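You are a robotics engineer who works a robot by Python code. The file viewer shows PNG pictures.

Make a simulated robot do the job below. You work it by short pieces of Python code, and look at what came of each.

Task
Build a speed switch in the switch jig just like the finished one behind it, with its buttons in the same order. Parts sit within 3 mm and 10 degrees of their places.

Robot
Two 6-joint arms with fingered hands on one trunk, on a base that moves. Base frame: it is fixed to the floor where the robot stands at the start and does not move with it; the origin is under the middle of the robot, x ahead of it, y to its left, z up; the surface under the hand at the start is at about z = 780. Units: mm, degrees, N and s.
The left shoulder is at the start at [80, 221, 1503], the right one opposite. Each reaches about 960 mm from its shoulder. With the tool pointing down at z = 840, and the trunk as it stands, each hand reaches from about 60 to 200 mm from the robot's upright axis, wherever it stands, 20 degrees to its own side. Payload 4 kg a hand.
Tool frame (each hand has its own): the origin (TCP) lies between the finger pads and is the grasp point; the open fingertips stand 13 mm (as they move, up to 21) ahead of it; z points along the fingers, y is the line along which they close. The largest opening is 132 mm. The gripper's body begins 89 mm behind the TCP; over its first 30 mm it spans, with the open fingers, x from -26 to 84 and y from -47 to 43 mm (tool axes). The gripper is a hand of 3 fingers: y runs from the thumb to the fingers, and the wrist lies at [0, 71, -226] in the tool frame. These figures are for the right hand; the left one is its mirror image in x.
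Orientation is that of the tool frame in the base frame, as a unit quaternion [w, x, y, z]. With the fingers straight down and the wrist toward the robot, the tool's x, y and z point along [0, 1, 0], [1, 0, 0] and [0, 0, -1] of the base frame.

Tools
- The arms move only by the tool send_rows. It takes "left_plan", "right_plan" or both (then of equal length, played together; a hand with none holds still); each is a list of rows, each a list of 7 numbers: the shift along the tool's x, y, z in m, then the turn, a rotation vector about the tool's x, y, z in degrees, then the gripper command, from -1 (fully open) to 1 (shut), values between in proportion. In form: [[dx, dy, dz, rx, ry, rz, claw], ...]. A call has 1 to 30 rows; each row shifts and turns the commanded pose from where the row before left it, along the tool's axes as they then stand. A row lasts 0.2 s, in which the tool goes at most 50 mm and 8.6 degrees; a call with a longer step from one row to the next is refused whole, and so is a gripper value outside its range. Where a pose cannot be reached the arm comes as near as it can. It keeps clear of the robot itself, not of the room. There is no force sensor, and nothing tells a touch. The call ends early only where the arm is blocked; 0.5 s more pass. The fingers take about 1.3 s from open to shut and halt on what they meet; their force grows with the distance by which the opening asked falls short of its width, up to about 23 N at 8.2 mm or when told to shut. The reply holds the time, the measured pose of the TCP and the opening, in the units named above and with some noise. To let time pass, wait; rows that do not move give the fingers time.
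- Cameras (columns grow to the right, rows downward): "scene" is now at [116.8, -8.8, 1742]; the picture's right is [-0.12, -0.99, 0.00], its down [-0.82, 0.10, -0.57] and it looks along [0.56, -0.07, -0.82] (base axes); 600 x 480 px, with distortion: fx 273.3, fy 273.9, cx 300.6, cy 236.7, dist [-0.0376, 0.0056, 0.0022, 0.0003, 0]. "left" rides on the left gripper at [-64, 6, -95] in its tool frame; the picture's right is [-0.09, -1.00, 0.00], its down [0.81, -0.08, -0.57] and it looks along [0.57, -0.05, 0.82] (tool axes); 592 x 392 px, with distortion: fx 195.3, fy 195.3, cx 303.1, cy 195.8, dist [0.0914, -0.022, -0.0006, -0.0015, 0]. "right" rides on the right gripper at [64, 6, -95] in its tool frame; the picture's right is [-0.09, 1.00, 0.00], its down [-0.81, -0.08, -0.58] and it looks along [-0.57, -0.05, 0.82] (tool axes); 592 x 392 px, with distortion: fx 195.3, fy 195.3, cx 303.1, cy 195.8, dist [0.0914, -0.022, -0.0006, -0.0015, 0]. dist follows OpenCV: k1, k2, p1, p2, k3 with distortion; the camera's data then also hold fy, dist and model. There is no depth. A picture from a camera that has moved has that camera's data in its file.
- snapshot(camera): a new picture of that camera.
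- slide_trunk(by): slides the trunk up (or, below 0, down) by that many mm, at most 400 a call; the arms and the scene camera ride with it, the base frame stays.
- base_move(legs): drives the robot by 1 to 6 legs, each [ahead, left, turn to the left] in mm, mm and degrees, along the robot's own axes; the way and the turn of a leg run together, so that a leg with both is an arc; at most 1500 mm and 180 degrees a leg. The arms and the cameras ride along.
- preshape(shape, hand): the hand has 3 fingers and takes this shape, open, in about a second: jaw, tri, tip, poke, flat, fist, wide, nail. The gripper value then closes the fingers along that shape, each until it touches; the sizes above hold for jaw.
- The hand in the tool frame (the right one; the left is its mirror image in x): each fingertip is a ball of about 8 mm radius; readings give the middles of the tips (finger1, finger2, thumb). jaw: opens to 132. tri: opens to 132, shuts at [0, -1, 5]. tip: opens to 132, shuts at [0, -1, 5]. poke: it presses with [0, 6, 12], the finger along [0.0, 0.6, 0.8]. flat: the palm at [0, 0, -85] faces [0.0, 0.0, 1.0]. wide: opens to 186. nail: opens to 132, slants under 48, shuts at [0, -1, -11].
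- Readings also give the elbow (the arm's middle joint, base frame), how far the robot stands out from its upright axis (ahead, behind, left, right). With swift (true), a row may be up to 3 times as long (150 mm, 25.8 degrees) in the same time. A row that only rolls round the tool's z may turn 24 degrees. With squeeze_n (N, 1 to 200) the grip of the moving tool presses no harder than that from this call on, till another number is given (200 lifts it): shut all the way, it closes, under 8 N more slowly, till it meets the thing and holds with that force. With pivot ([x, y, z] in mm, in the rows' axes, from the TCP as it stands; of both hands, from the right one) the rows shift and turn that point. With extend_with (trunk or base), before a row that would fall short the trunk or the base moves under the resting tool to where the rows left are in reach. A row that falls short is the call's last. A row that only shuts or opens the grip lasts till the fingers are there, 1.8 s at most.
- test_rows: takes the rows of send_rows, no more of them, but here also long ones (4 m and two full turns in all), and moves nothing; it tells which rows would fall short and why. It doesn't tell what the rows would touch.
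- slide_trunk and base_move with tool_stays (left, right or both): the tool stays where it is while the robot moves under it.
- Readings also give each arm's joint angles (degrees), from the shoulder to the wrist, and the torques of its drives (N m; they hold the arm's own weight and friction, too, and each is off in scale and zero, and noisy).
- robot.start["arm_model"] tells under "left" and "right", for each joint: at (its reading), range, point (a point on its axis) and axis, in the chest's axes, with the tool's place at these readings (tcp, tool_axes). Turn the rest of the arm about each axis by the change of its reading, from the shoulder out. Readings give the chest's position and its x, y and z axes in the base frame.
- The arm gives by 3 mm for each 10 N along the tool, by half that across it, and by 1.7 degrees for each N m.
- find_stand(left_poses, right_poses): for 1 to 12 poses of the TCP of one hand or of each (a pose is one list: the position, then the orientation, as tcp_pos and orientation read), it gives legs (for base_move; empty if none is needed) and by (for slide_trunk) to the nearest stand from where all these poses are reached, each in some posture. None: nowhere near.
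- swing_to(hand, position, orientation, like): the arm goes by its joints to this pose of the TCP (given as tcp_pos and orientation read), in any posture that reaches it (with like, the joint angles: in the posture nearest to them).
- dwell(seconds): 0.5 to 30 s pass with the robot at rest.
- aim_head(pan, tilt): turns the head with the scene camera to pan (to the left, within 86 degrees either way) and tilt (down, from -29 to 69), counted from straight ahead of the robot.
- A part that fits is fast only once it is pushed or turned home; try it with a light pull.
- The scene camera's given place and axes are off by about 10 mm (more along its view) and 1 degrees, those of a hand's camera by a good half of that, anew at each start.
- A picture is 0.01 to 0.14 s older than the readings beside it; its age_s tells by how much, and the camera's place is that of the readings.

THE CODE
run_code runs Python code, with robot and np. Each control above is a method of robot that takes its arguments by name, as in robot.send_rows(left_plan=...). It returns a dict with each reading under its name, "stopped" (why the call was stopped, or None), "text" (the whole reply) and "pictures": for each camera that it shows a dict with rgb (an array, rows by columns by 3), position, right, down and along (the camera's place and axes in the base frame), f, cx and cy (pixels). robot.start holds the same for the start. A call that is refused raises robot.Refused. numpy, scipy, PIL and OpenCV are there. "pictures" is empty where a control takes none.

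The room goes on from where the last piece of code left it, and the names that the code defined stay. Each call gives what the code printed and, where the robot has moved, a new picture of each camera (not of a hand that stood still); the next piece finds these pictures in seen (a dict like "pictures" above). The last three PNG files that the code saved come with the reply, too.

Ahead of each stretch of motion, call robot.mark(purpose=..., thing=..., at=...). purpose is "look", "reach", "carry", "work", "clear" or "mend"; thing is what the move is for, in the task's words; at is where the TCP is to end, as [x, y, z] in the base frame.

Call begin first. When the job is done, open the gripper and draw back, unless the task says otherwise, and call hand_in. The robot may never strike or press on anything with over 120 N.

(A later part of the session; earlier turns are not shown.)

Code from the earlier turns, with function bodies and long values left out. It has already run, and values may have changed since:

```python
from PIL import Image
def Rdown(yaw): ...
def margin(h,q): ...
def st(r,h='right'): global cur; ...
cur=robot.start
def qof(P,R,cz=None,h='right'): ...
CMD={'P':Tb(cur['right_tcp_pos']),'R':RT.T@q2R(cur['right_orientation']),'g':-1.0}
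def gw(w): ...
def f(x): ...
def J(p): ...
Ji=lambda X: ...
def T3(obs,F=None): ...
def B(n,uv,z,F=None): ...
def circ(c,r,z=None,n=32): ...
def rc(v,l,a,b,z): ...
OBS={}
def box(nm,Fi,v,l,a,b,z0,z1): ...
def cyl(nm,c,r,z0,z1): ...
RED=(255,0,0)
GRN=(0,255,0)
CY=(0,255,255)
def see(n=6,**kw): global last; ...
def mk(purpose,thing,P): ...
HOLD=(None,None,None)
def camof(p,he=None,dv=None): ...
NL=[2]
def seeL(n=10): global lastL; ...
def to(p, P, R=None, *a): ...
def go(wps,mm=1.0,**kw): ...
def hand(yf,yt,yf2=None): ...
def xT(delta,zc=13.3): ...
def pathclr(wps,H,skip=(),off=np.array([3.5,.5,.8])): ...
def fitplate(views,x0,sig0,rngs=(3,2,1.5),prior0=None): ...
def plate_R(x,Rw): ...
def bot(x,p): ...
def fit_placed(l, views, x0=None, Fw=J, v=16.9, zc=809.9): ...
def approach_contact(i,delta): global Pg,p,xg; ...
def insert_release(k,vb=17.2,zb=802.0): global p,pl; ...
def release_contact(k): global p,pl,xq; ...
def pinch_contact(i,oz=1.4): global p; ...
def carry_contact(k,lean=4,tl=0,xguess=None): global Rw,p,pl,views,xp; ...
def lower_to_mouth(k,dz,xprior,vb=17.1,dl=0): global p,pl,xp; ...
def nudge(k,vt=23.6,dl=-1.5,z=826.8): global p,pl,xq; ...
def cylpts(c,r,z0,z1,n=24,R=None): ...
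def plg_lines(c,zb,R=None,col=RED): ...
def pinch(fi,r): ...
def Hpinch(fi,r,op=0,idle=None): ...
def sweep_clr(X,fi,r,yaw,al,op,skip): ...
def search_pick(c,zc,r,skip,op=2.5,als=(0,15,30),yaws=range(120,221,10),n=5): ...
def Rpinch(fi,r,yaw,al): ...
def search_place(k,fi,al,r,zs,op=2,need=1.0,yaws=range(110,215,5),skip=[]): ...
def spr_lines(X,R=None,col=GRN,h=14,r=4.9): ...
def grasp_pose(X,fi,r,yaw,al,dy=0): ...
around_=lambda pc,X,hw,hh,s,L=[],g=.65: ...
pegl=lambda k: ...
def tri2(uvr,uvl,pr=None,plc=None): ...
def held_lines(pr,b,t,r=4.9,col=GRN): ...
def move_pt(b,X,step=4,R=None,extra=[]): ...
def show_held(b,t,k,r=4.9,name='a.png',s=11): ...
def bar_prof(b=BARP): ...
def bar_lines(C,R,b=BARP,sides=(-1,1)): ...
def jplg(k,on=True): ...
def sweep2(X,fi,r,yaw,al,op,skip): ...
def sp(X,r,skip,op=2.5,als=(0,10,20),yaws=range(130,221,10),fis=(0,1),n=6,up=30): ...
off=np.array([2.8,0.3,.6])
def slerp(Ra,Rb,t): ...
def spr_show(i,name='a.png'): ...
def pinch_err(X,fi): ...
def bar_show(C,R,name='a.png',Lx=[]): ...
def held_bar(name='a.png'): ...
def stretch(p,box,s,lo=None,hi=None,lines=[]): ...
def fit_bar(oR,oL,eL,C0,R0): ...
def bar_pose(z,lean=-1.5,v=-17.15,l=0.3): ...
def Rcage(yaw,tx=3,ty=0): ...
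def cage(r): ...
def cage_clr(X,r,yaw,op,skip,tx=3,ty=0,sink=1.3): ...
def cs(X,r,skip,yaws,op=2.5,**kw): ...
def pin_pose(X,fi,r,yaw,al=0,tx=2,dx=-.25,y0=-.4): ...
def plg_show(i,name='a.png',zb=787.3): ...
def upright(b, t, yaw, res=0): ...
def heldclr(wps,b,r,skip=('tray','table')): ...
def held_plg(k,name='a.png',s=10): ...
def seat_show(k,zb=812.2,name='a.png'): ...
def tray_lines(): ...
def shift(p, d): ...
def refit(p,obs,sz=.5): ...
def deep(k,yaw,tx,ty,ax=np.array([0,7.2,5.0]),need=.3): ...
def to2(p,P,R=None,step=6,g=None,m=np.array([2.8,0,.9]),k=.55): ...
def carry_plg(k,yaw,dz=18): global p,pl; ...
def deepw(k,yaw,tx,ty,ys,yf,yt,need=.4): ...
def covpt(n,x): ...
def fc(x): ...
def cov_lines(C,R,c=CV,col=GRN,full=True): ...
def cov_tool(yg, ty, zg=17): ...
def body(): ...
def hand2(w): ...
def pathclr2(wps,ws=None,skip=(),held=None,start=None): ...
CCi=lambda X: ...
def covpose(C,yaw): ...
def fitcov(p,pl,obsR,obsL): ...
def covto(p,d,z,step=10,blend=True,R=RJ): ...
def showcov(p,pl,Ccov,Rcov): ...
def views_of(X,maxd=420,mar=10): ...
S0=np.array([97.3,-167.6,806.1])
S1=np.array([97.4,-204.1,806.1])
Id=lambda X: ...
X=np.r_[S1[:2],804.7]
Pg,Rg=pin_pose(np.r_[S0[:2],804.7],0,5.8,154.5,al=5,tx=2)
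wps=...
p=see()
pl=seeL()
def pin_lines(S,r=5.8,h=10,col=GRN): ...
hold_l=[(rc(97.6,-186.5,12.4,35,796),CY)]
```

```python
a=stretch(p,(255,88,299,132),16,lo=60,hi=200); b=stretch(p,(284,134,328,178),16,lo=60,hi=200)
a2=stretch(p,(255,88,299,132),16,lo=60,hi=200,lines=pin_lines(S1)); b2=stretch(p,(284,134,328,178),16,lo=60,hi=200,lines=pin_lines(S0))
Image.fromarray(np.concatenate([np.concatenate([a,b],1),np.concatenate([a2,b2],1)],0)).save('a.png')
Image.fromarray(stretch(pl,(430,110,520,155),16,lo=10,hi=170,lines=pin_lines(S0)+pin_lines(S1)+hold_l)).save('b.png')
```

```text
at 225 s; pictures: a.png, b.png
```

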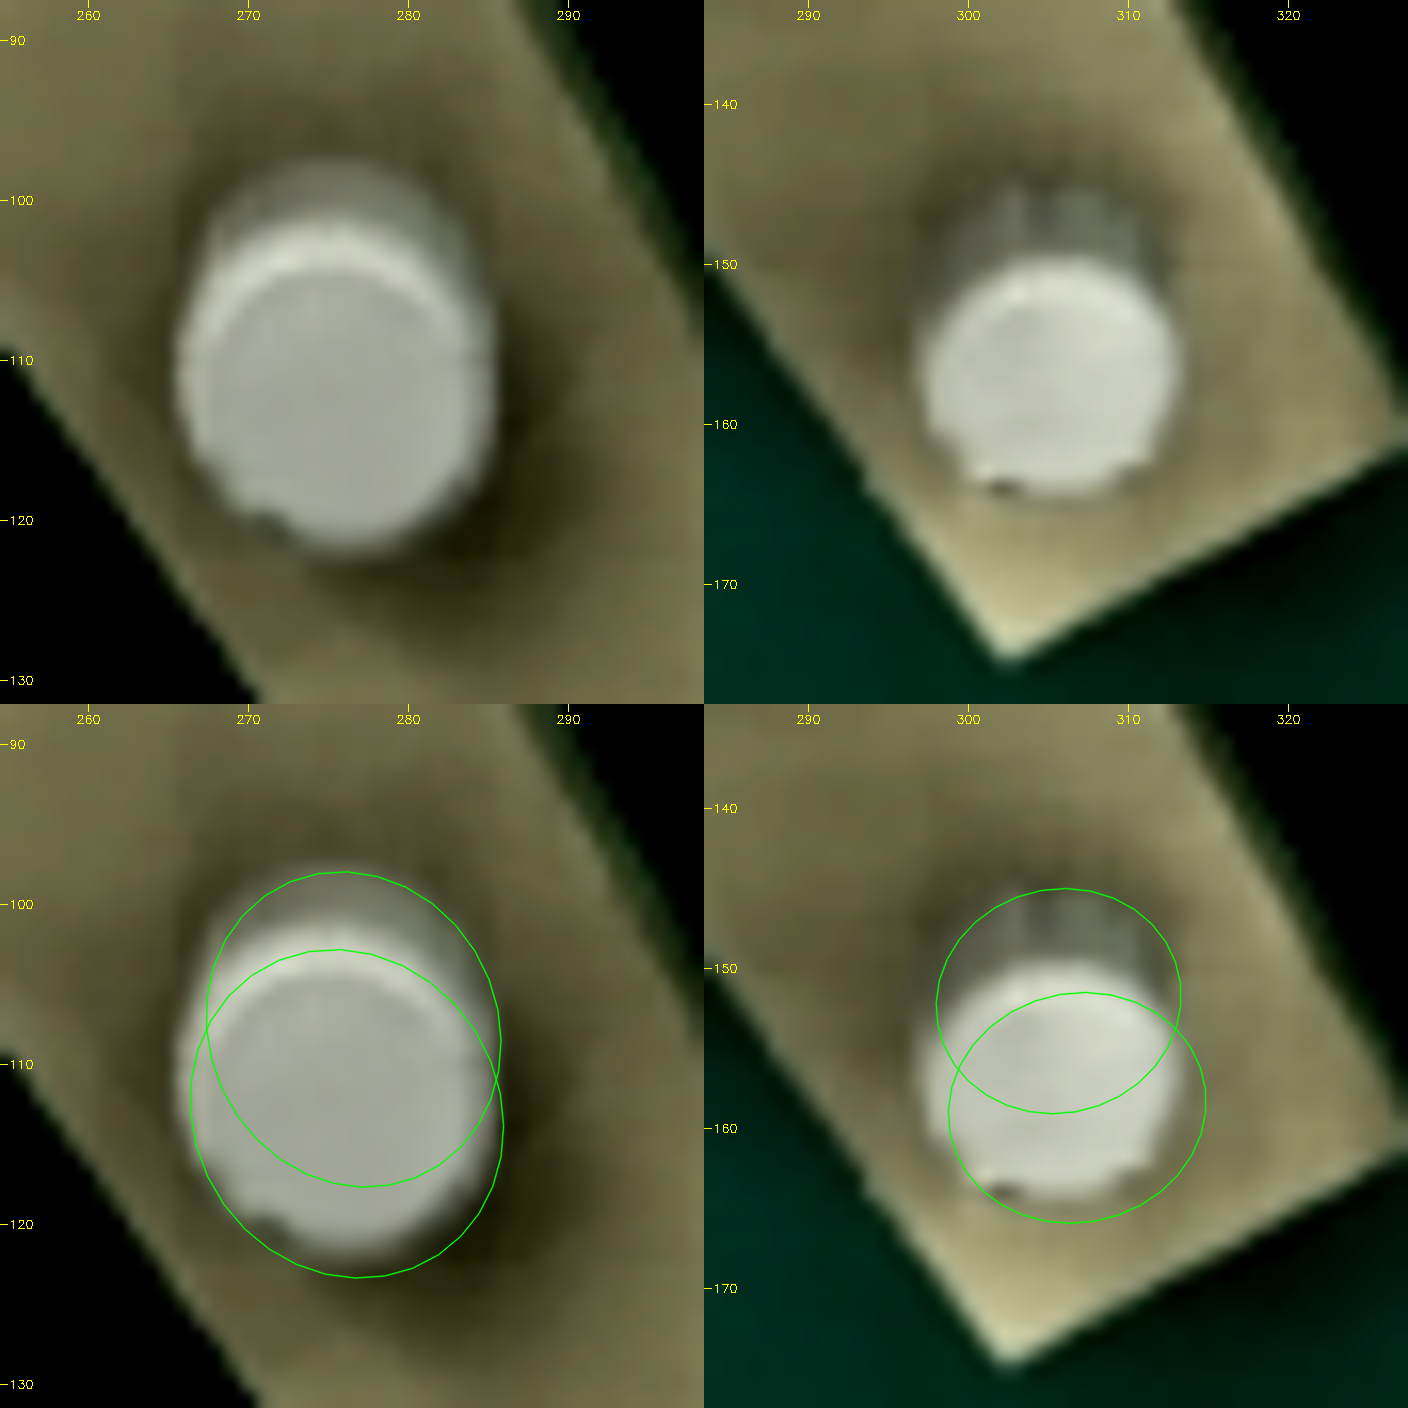

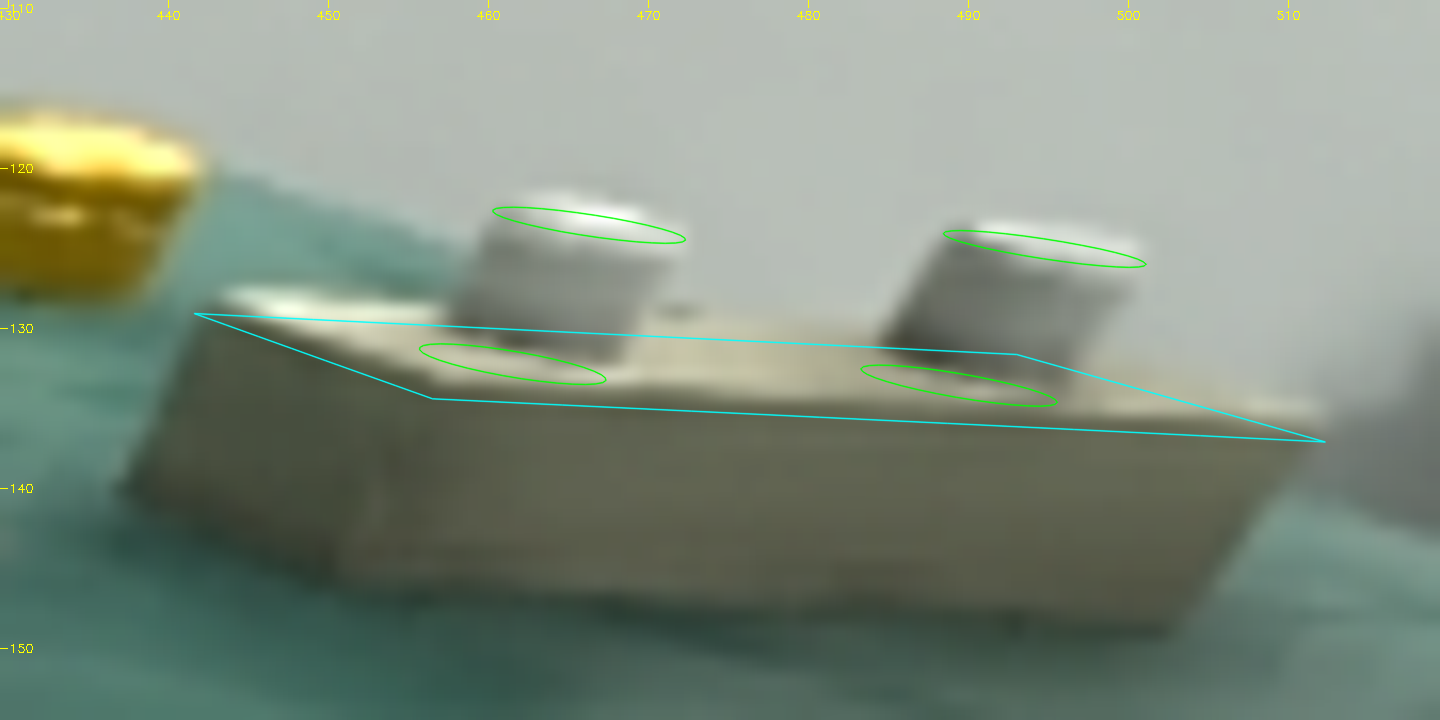

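```python
Ln='L%d'%(NL[0]-1)
print(T3([('R134',(305.3,158.3)),(Ln,(466.3,122.8))]),T3([('R134',(275.6,113.1)),(Ln,(495,124.6))]))
print(T3([('R134',(305.3,158.3)),('R0',(302,141.8)),(Ln,(466.3,122.8))]),T3([('R134',(275.6,113.1)),('R0',(295.6,163.4)),(Ln,(495,124.6))]))
print('BL',T3([('R134',(302.4,175)),(Ln,(442.8,127.7))]),'FL',T3([('R134',(329.7,160.6)),(Ln,(457,133.3))]),'FR',T3([('R134',(276.5,66.5)),(Ln,(512.3,135.6))]))
for uv in [(242,93),(276.5,66.5),(329.7,160.6),(302.4,175)]: print(B('R134',uv,797.3))
t=p['tips']; 
L=[]
for i,rr in ((0,7.8),(1,7.8),(2,8.5)):
    X=p['P']+p['R']@t[i]; c=camof(pl); d=X-c['position']; d/=np.linalg.norm(d); e1=np.cross(d,[0,0,1.]); e1/=np.linalg.norm(e1); e2=np.cross(d,e1)
    L.append((np.array([X+rr*(np.cos(a)*e1+np.sin(a)*e2) for a in np.linspace(0,2*np.pi,40)]),RED))
TIPL=L
Image.fromarray(stretch(pl,(450,70,520,140),14,lo=10,hi=170,lines=L)).save('b.png')
```

```text
(array([  98.19, -168.53,  806.54]), np.float64(0.6)) (array([  97.6 , -204.51,  806.52]), np.float64(0.2))
(array([  97.82, -168.27,  806.46]), np.float64(0.6)) (array([  97.56, -204.38,  806.44]), np.float64(0.3))
BL (array([ 109.7 , -152.11,  797.63]), np.float64(0.3)) FL (array([  85.09, -151.48,  797.17]), np.float64(0.3)) FR (array([  85.09, -221.16,  797.52]), np.float64(1.5))
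[ 109.58 -221.62  797.3 ]
[  84.55 -221.57  797.3 ]
[  84.92 -151.74  797.3 ]
[ 109.63 -152.11  797.3 ]
at 225 s; pictures: b.png
```

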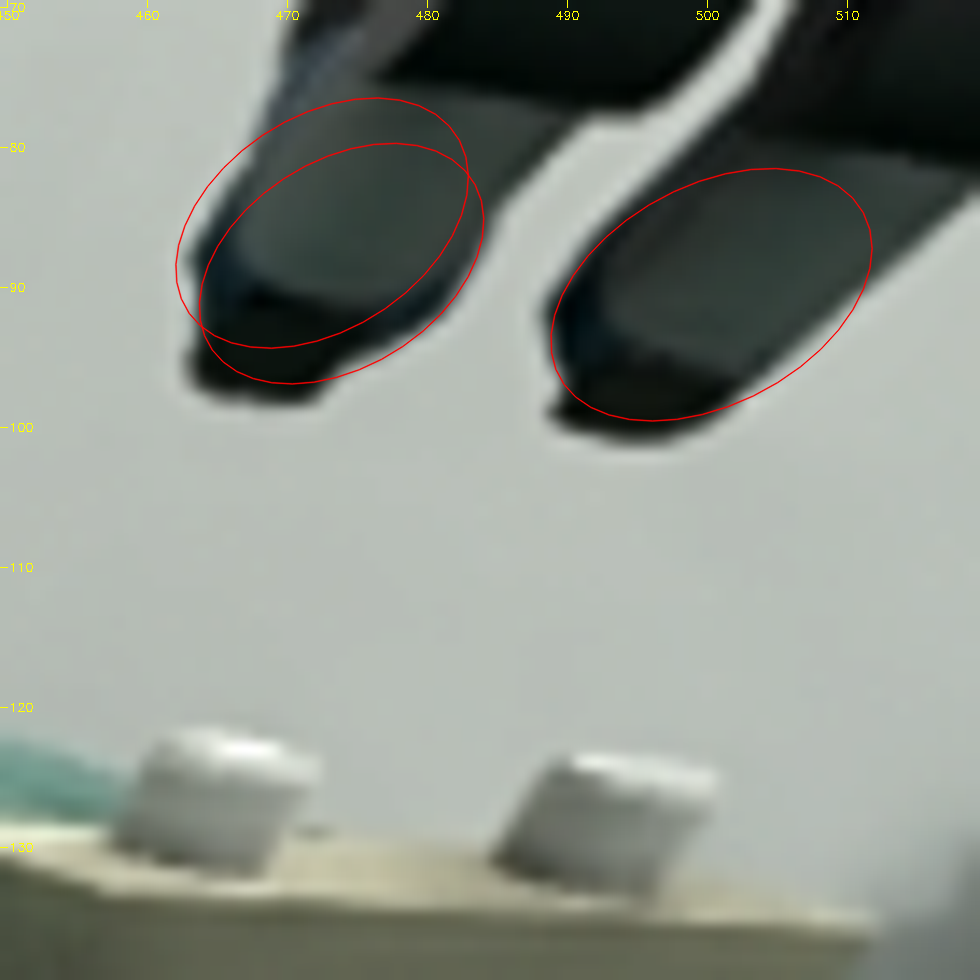

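```python
S0=np.array([97.9,-168.4,806.5]); S1=np.array([97.55,-204.4,806.5])
box('holder',Id,97.2,-186.7,12.4,34.9,780,797.4); cyl('sc0',S0[:2],6,797,806.5); cyl('sc1',S1[:2],6,797,806.5)
hold_l=[(rc(97.2,-186.7,12.4,34.9,797.4),CY)]
def pin_lines(S,r=6,h=9,col=GRN): return [(circ(S,r-1.1),col),(circ(np.array(S)-[0,0,1.1],r),col),(circ(np.array(S)-[0,0,h],r),col)]
def balls(p,view):
    L=[]; c=camof(view)
    for i,rr in ((0,7.8),(1,7.8),(2,8.5)):
        X=p['P']+p['R']@p['tips'][i]; d=X-c['position']; d/=np.linalg.norm(d); e1=np.cross(d,[0,0,1.]); e1/=np.linalg.norm(e1); e2=np.cross(d,e1)
        L.append((np.array([X+rr*(np.cos(a)*e1+np.sin(a)*e2) for a in np.linspace(0,2*np.pi,40)]),RED))
    return L
Xg=np.array([97.5,-168.4,805.5])
Pg,Rg=pin_pose(Xg,0,6,154.5,al=5,tx=1,y0=0)
w1=to2(p,Pg+[0,0,12],Rg,12,m=np.array([2.8,.3,.2])); w2=to2(p,Pg+[0,0,1.5],Rg,5,m=np.array([2.8,.3,.2]))
r=go([w1,w2])
p=see(); pl=seeL()
pinch_err(S0,0)
def showpin(Ss,bx=(235,110,375,250),bl=(440,95,520,150)):
    L=sum([pin_lines(S) for S in Ss],[])
    Image.fromarray(stretch(p,bx,7,lo=20,hi=210,lines=L+hold_l+balls(p,p))).save('a.png')
    Image.fromarray(np.concatenate([stretch(pl,bl,12,lo=10,hi=170,lines=L+hold_l+balls(p,pl)),stretch(pl,bl,12,lo=10,hi=170)],0)).save('b.png')
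showpin([S0,S1])
```

```text
t 226.3 stop None T [ 102.2 -165.1  812.6] rot [  5.2   2.1 -25.6] w 19.1 q [  28.   -12.3  120.9  -16.4  -75.2 -146.3] chest 1342.9
 pnp n 157 med 0.07 dv [ 0.05  1.12  0.85  0.04 -0.01  0.03] sd [0.24 0.34 0.24]
  R135 tool [ 100.94 -163.53  812.67] cmd-tool [ 2.    0.31 -1.06] roterr [ 0.15  0.07 -0.31] tips [[11.5, 18.8, 6.5], [-11.8, 18.5, 5.4], [-0.1, -19.4, 4.0]]
 pnpL n 239 med 0.14 dv [ 1.81 -4.88 -3.9  -0.12 -0.    0.29] sd [0.23 0.16 0.14 0.02 0.03 0.04]
along from thumb 20.7, to finger 19.3, across 0.23 (dir [-0.16 -0.99]), z thumb 807.6 finger 806.4
at 226 s; pictures: scene, right, a.png, b.png
```

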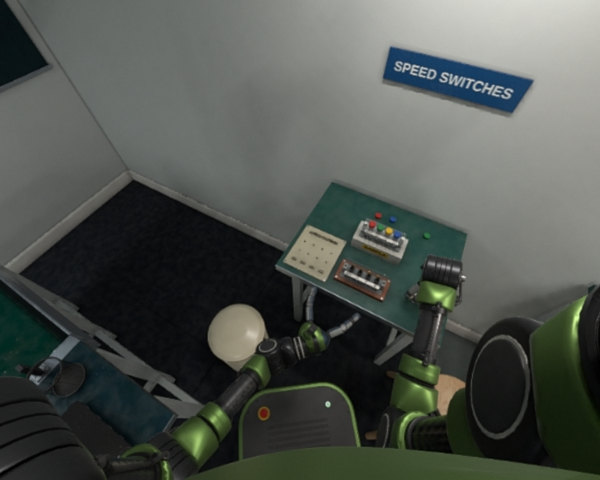

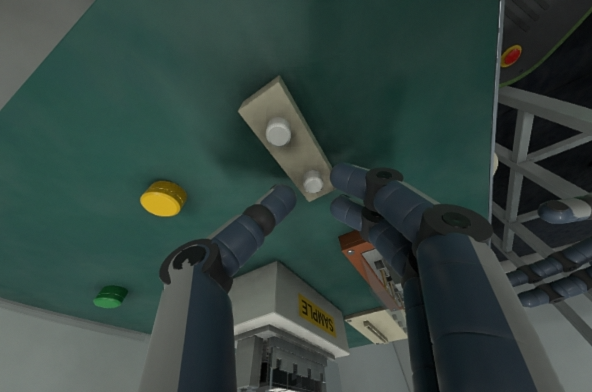

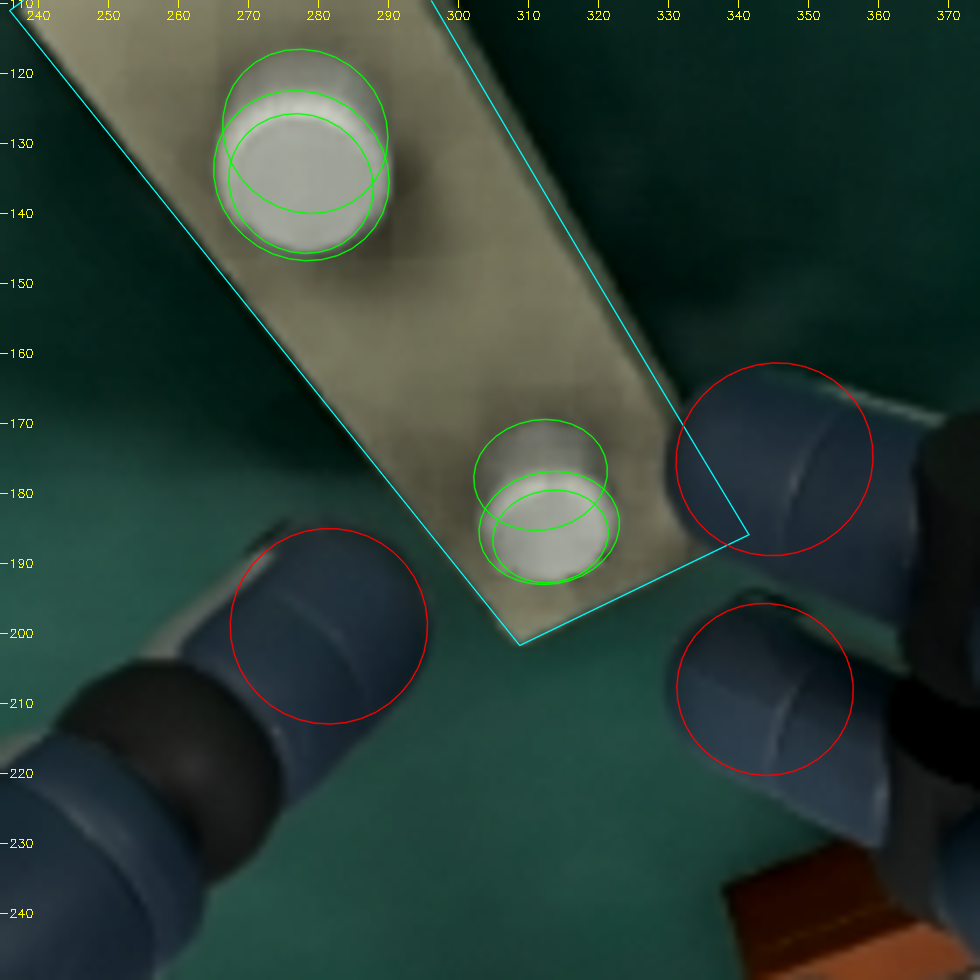

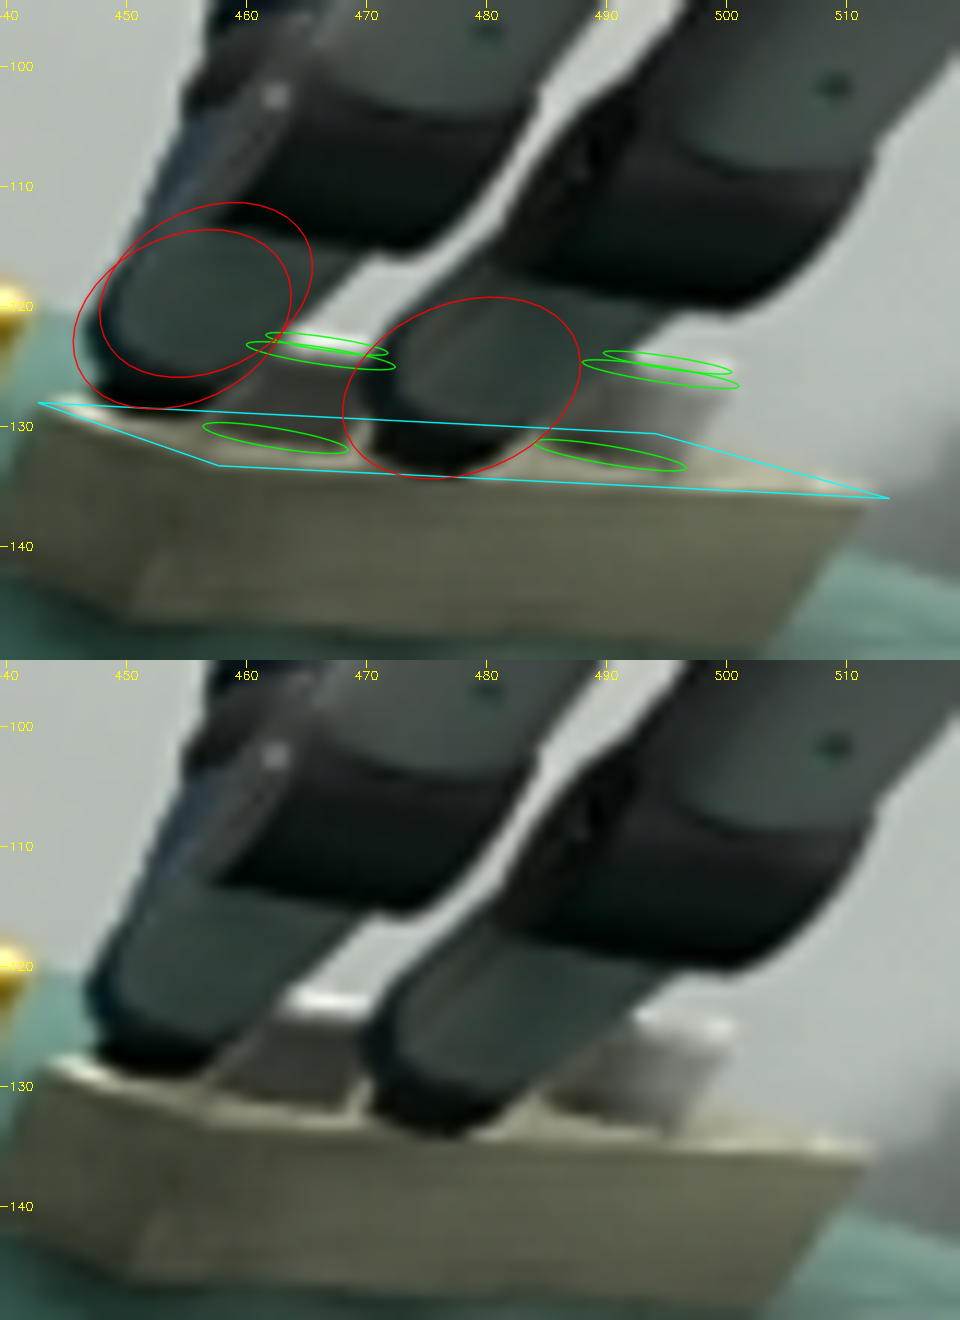

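```python
print(Pg,p['P'])
r=go([to(p,Pg+[.1,0,-.1],None,1.5),(None,None,gw(15),30),(None,None,gw(12),30),(None,None,gw(9),30)],squeeze_n=4)
p=see(); pl=seeL()
pinch_err(S0,0)
showpin([S0,S1])
```

```text
[ 100.11 -163.51  810.35] [ 100.94 -163.53  812.67]
t 228.1 stop None T [ 100.5 -165.3  809.7] rot [  5.2   2.1 -25.6] w 12.7 q [  27.9  -12.6  120.8  -16.4  -74.9 -146.1] chest 1342.9
 pnp n 147 med 0.07 dv [-0.05  1.05  0.86  0.04 -0.    0.03] sd [0.24 0.43 0.24]
  R136 tool [  99.52 -164.08  810.82] cmd-tool [ 2.68  0.88 -1.64] roterr [ 0.17  0.07 -0.28] tips [[12.3, 13.5, 5.2], [-11.9, 12.2, 5.6], [0.6, -14.3, 3.5]]
 pnpL n 236 med 0.14 dv [ 1.84 -4.88 -3.91 -0.12 -0.01  0.29] sd [0.23 0.16 0.14 0.02 0.03 0.04]
along from thumb 14.3, to finger 15.9, across -1.28 (dir [-0.05 -1.  ]), z thumb 806.5 finger 805.5
at 228 s; pictures: scene, right, a.png, b.png
```

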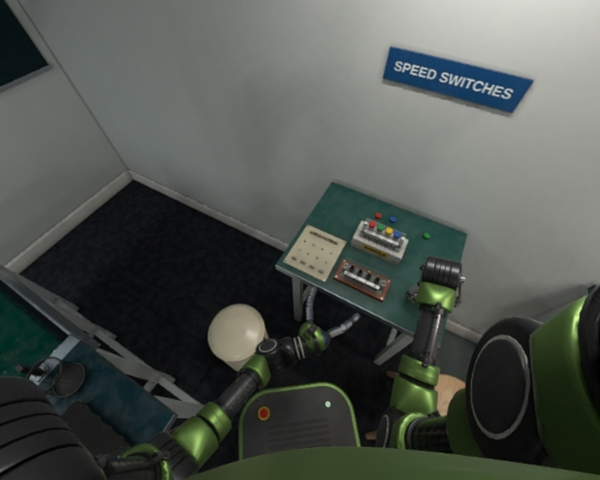

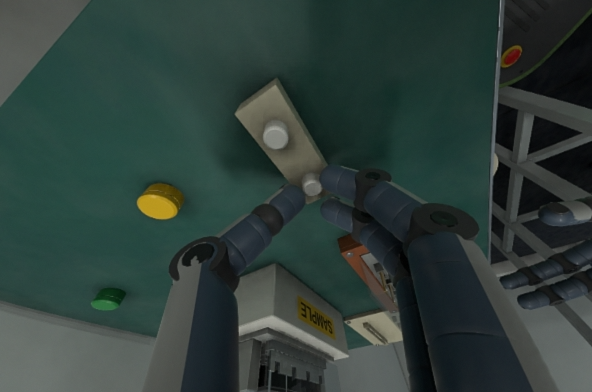

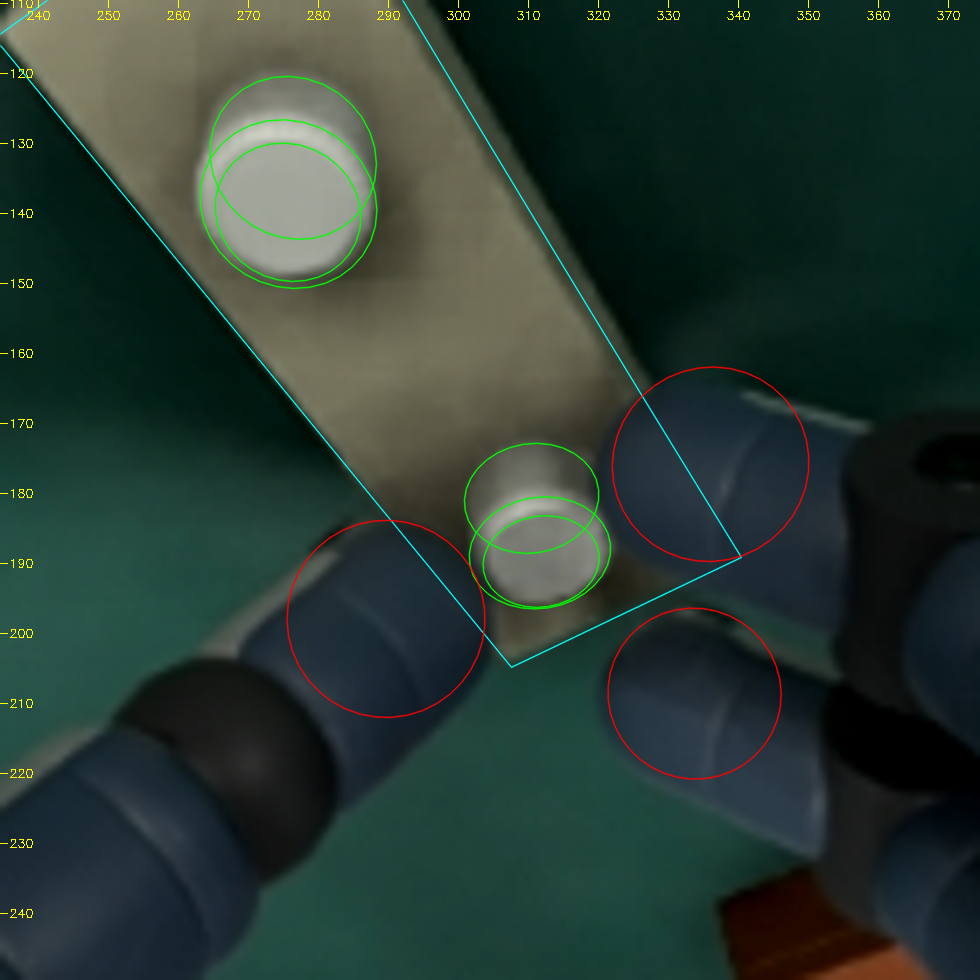

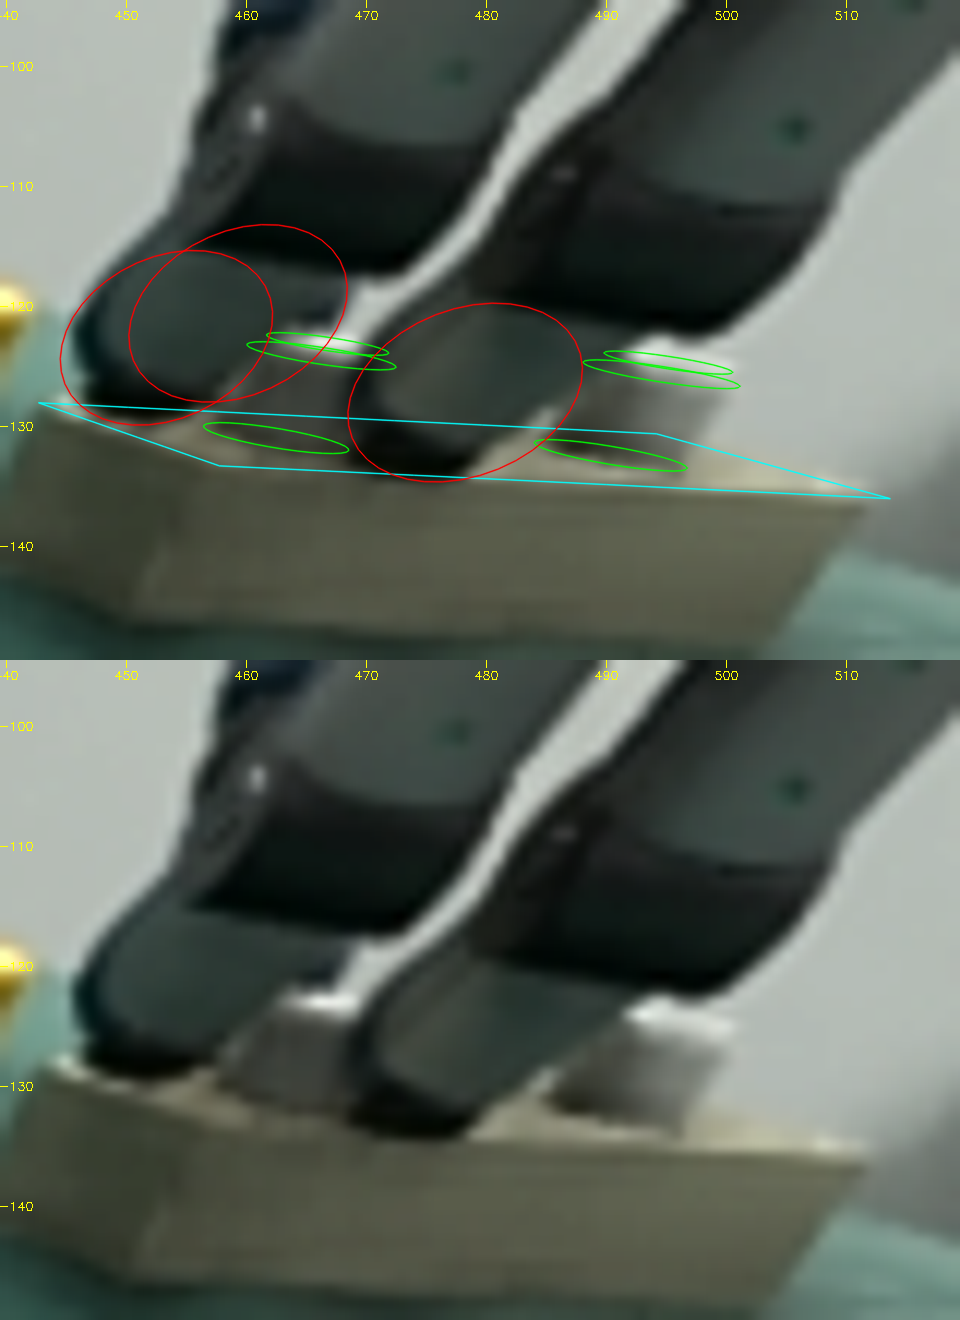

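```python
mk('carry','screw (cover pin)',J((0,62.8,848)))
P1=CMD['P'].copy()
r=go([(P1+[0,0,6],None,None,3),(P1+[0,0,24],None,None,6)])
p=see(); pl=seeL()
Image.fromarray(stretch(p,(255,130,365,240),9,lo=20,hi=210)).save('a.png')
Image.fromarray(stretch(pl,(440,80,520,150),12,lo=10,hi=170)).save('b.png')
```

```text
t 229.7 stop None T [ 100.5 -165.1  832.5] rot [  5.2   2.1 -25.6] w 6.6 q [  27.9  -11.7  123.8  -16.2  -78.6 -147.2] chest 1342.9
 pnp n 147 med 0.07 dv [-0.7  -0.01  0.35  0.1  -0.   -0.05] sd [0.26 0.41 0.27]
  R137 tool [  99.66 -163.11  832.76] cmd-tool [ 2.54 -0.1   0.42] roterr [ 0.19  0.01 -0.28] tips [[11.8, 12.0, 4.9], [-11.9, 12.2, 5.6], [-0.4, -13.0, 5.8]]
 pnpL n 239 med 0.14 dv [ 1.87 -4.9  -3.91 -0.11 -0.01  0.3 ] sd [0.23 0.16 0.14 0.02 0.03 0.04]
at 230 s; pictures: scene, right, a.png, b.png
```

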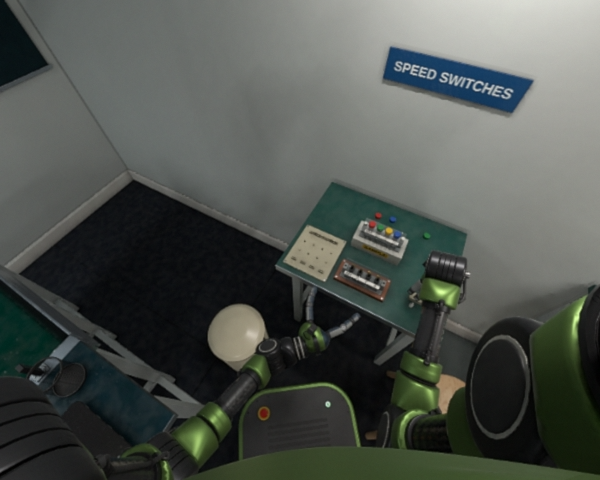

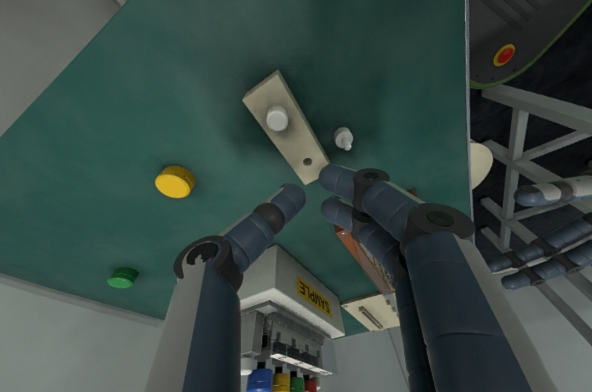

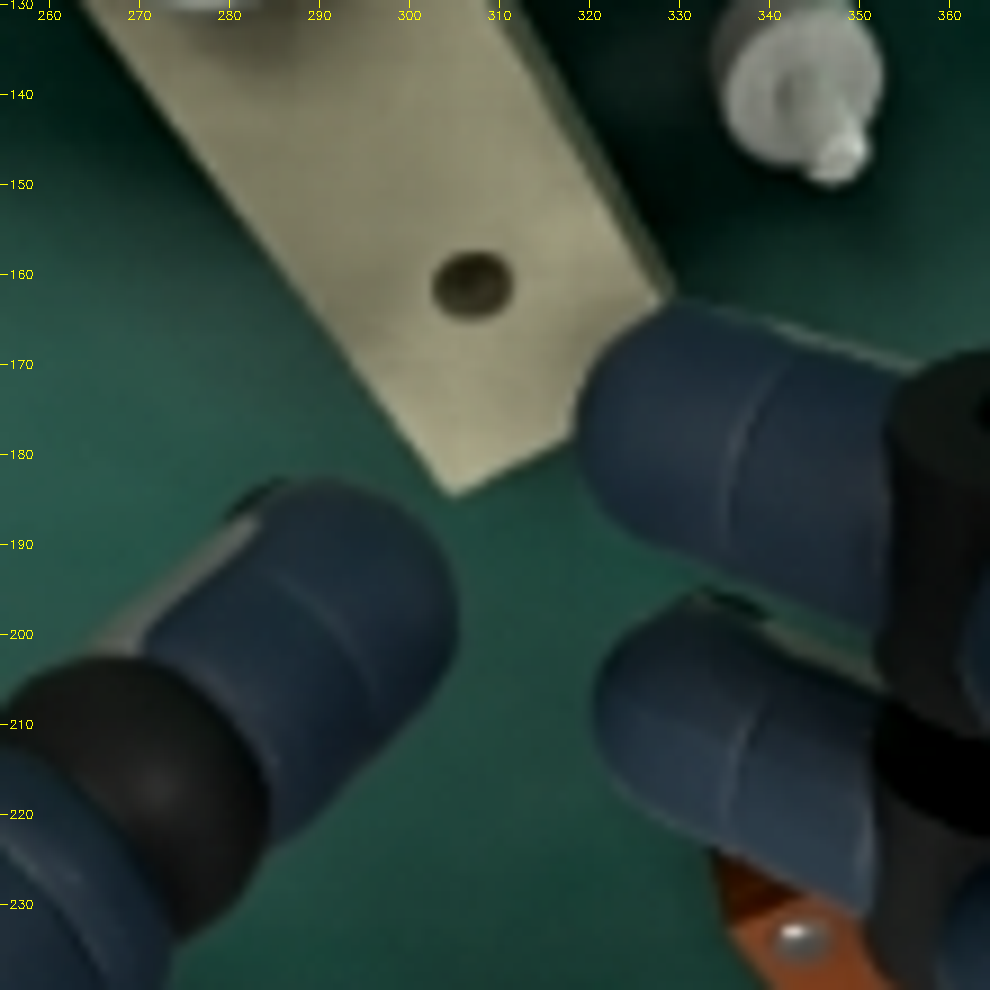

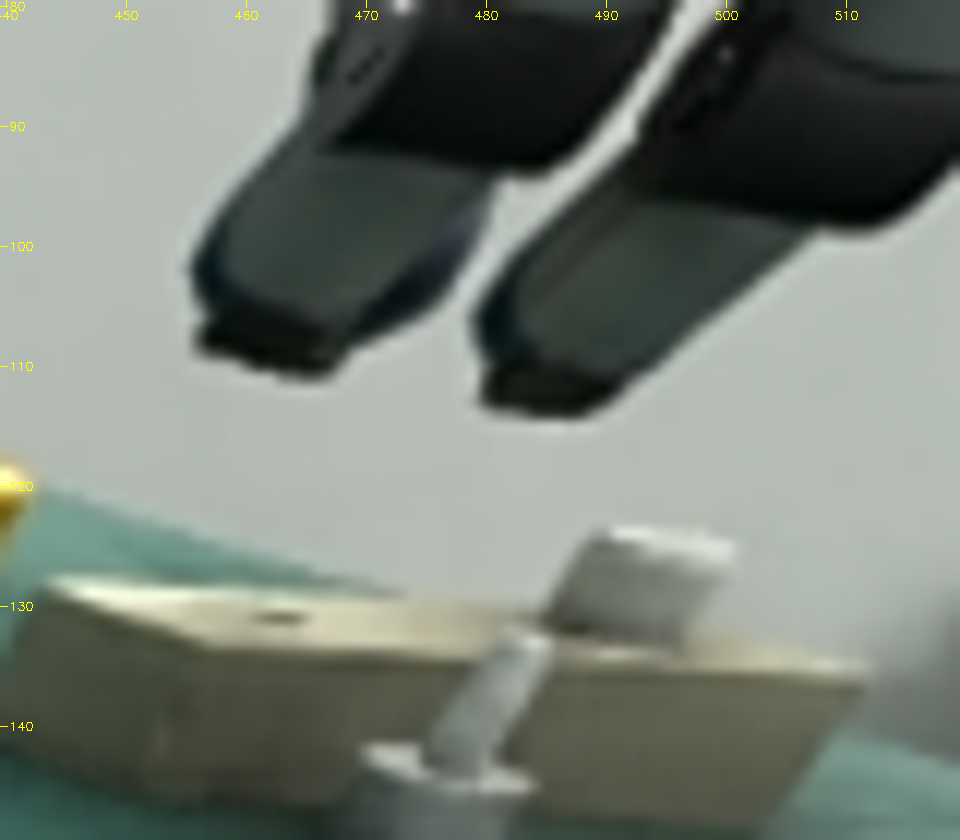

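```python
Ln='L%d'%(NL[0]-1)
print('tip',T3([('R137',(347.3,147)),(Ln,(483.3,132.6))]),'underside',T3([('R137',(343.8,139.3)),(Ln,(476.8,143.3))]))
print('hole',T3([('R137',(307,161.2)),(Ln,(463,131))]))
F0=T3([('R137',(347.3,147)),(Ln,(483.3,132.6))])[0]
def inv_lines(F,z0=781.3,h=9,Ls=12,rs=2.5): 
    return [(circ((F[0],F[1],z),r),c) for z,r,c in ((z0+1,6,GRN),(z0+h,6,GRN),(z0+h,rs,RED),(z0+h+Ls-1,rs,RED),(z0+h+Ls,rs-1,RED))]
a=stretch(p,(322,118,366,162),16,lo=10,hi=200); b=stretch(p,(322,118,366,162),16,lo=10,hi=200,lines=inv_lines(F0))
c=stretch(pl,(455,122,499,166),16,lo=10,hi=170); d=stretch(pl,(455,122,499,166),16,lo=10,hi=170,lines=inv_lines(F0))
Image.fromarray(np.concatenate([np.concatenate([a,b],1),np.concatenate([c,d],1)],0)).save('a.png')
print(robot.start.keys())
print({k:v for k,v in cur.items() if k not in ('pictures','text')})
```

```text
tip (array([  69.85, -166.01,  802.53]), np.float64(0.4)) underside (array([  69.69, -165.89,  790.98]), np.float64(0.4))
hole (array([  97.8 , -168.89,  797.57]), np.float64(0.1))
dict_keys(['stopped', 'text', 'time', 'left_tcp_pos', 'left_orientation', 'left_grip_width', 'left_shape', 'left_fingertips', 'left_joint angles', 'left_joint torques', 'left_elbow', 'right_tcp_pos', 'right_orientation', 'right_grip_width', 'right_shape', 'right_fingertips', 'right_joint angles', 'right_joint torques', 'right_elbow', 'trunk travel left (down, up)', 'robot x, y, heading', 'stands out', 'chest position', 'chest axes', 'head pan, tilt', 'pictures', 'arm_model'])
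{'stopped': None, 'time': 229.7, 'left_tcp_pos': [612.7, 86.6, 790.1], 'left_orientation': [0.703, 0.166, 0.67, -0.174], 'left_grip_width': 131.9, 'left_shape': 'jaw', 'left_fingertips': [[-11.9, 74.0, 4.3], [12.2, 73.7, 4.2], [-0.5, -74.9, 4.6]], 'left_joint angles': [-42.4, -11.7, 0.0, 74.9, 122.0, -47.1, -42.6], 'left_joint torques': [0.53, 3.62, -0.64, 6.14, 0.53, -0.69, -0.17], 'left_elbow': [195.0, 396.3, 967.1], 'right_tcp_pos': [662.5, -158.8, 832.5], 'right_orientation': [0.027, -0.36, 0.932, 0.04], 'right_grip_width': 6.6, 'right_shape': 'tip', 'right_fingertips': [[11.8, 12.0, 4.9], [-11.9, 12.2, 5.6], [-0.4, -13.0, 5.8]], 'right_joint angles': [27.9, -11.7, 0.0, 123.8, -16.2, -78.6, -147.2], 'right_joint torques': [0.9, 5.36, -1.04, 6.7, -0.27, 0.16, 0.43], 'right_elbow': [290.8, -44.1, 969.4], "right joints allow a turn about the tool's z of": [60.0, -20.0], 'trunk travel left (down, up)': [-595.0, 245.0], 'robot x, y, heading': [200.7, 147.4, 12.9], 'stands out': [453.0, 290.0, 328.0, 460.0], 'chest position': [200.7, 143.6, 1342.9], 'chest axes': [[0.9745, 0.2244, -0.001], [-0.2244, 0.9745, 0.0005], [0.0011, -0.0003, 1.0]], 'head pan, tilt': [-6.7, 55.2]}
at 230 s; pictures: a.png
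```

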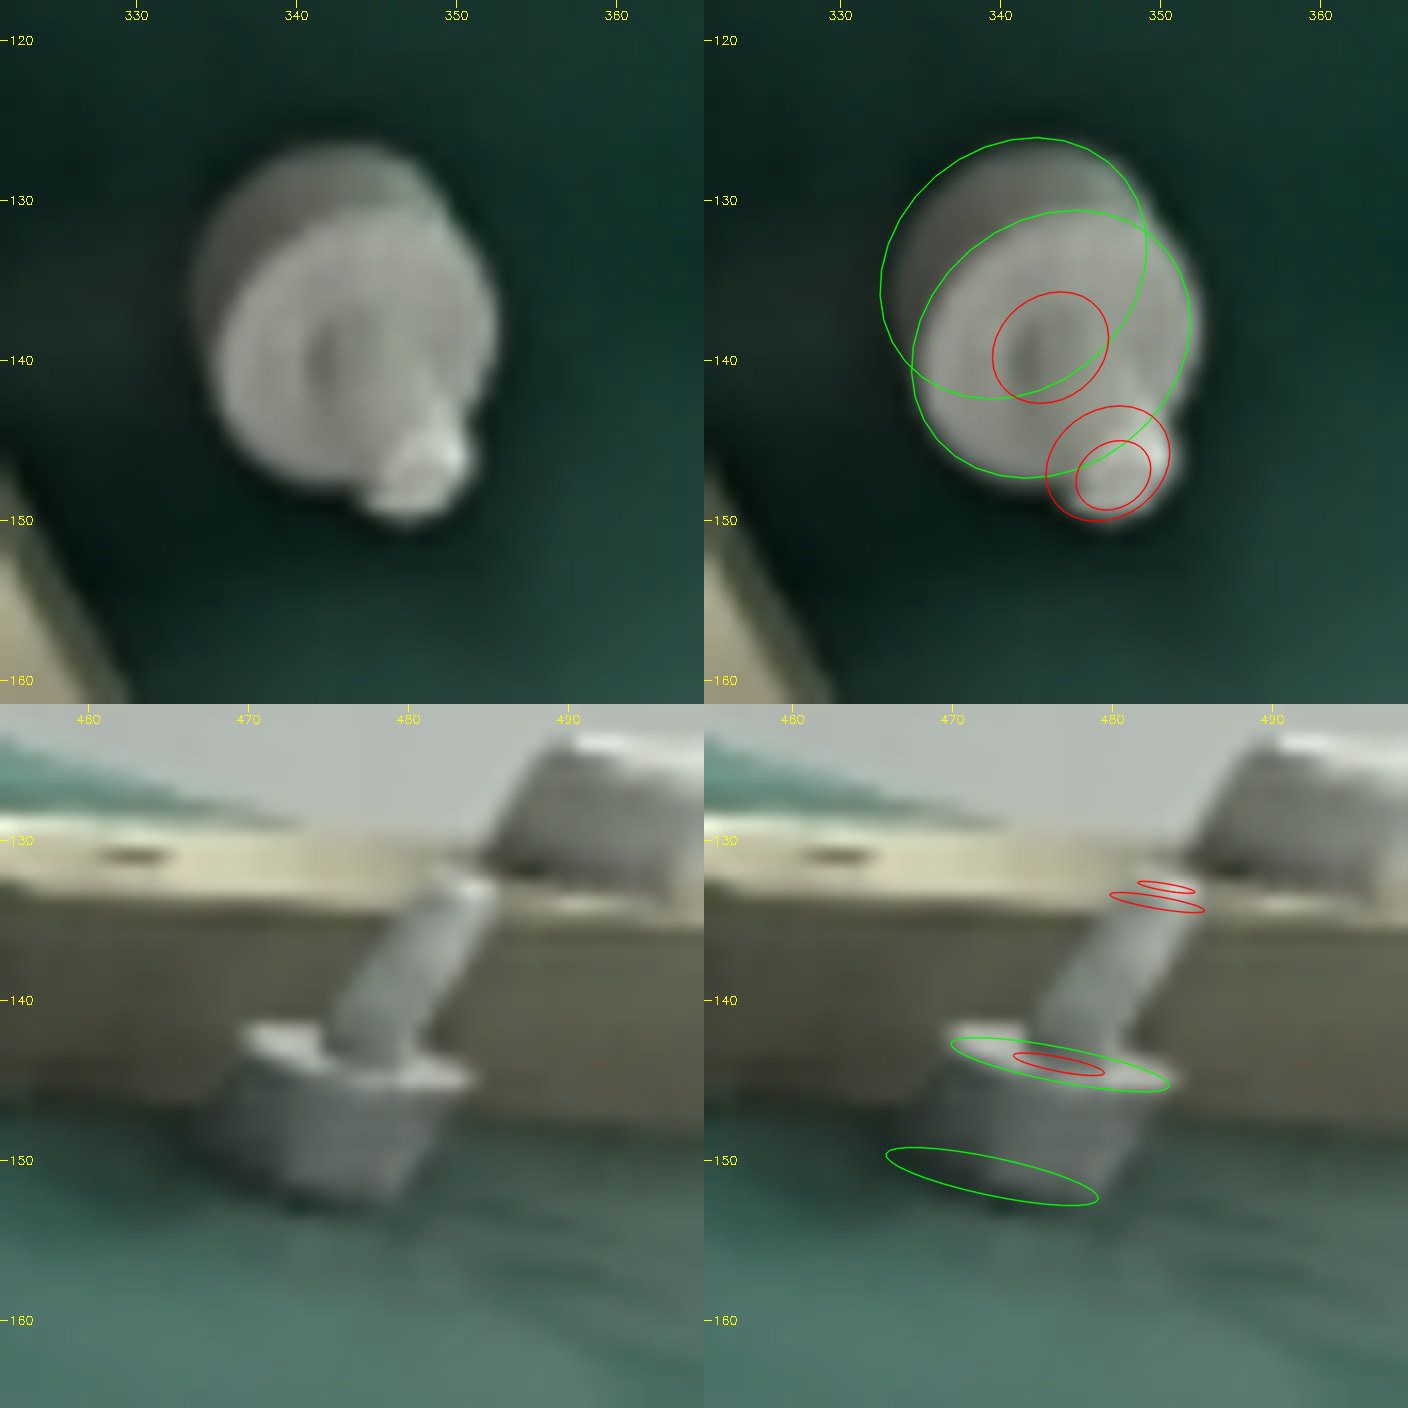

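```python
F0=np.array([69.65,-165.9,802.6])
cyl('f0h',F0[:2],6,781,790.8); cyl('f0s',F0[:2],2.5,781,802.6); OBS.pop('sc0',None)
mk('reach','screw (cover pin)',S1)
r=robot.preshape(shape='nail',hand='right'); st(r); CMD['g']=-1
print(r['text'][:1500])
Pg,Rg=pin_pose(np.r_[S1[:2],805.5],0,6,154.5,al=0,tx=0,y0=0)
wps=[(Pg+off+[0,0,20],Rg,gw(24),8)]
pathclr2(wps,ws=24)
r=go(wps+[HOLD])
p=see(); pl=seeL()
Image.fromarray(stretch(p,(215,100,415,300),5,lo=10,hi=160,lines=balls(p,p))).save('a.png')
Image.fromarray(stretch(pl,(450,50,570,160),10,lo=10,hi=170,lines=balls(p,pl))).save('b.png')
```

```text
t 230.6 stop None T [ 100.6 -165.2  832.6] rot [  5.2   2.1 -25.6] w 131.3 q [  27.9  -11.7  123.8  -16.2  -78.7 -147.2] chest 1342.9
time: 230.6
left_tcp_pos: [612.7, 86.6, 790.1]
left_orientation: [0.703, 0.166, 0.67, -0.174]
left_grip_width: 131.9
left_shape: jaw
left_fingertips: [[-11.9, 74.0, 4.3], [12.2, 73.7, 4.2], [-0.5, -74.9, 4.6]]
left_joint angles: [-42.4, -11.7, 0.0, 74.9, 122.0, -47.1, -42.6]
left_joint torques: [0.39, 3.98, -0.23, 5.82, 0.54, -0.71, -0.14]
left_elbow: [195.0, 396.3, 967.1]
right_tcp_pos: [662.6, -158.9, 832.6]
right_orientation: [0.027, -0.36, 0.932, 0.04]
right_grip_width: 131.3
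right_shape: nail
right_fingertips: [[11.9, 71.2, 7.5], [-11.7, 69.2, 7.3], [-0.2, -71.0, 5.6]]
right_joint angles: [27.9, -11.7, 0.0, 123.8, -16.2, -78.7, -147.2]
right_joint torques: [0.91, 5.29, -1.13, 6.27, -0.24, 0.22, 0.53]
right_elbow: [290.8, -44.1, 969.4]
trunk travel left (down, up): [-595.0, 245.0]
robot x, y, heading: [200.7, 147.4, 12.9]
stands out: [453.0, 290.0, 328.0, 475.0]
chest position: [200.7, 143.6, 1342.9]
chest axes: [[0.9745, 0.2244, -0.001], [-0.2244, 0.9745, 0.0005], [0.0011, -0.0003, 1.0]]
head pan, tilt: [-6.7, 55.2]
5 clear 18 19 18 16 16
 margin [24, 24, 23, 22, 22]
t 232.5 stop None T [ 102.6 -200.   830.8] rot [ -0.2   0.3 -25.7] w 28.9 q [  30.5  -12.5  123.8  -19.5  -76.3 -151.3] chest 1342.9
 pnp n 180 med 0.07 dv [ 0.34  0.71  0.27  0.09 -0.   -0.03] sd [0.25 0.34 0.28]
  R138 tool [  99.89 -198.95  831.51] cmd-tool [ 3.    0.18 -1.01] roterr [-0.12  0.28 -0.09] tips [[12.7, 22.3, -10.7], [-11.9, 23.8, -10.4], [-0.2, -23.1, -12.2]]
 pnpL n 241 med 0.14 dv [ 1.89 -4.91 -3.92 -0.11 -0.01  0.3 ] sd [0.23 0.16 0.14 0.02 0.03 0.04]
at 233 s; pictures: scene, right, a.png, b.png
```

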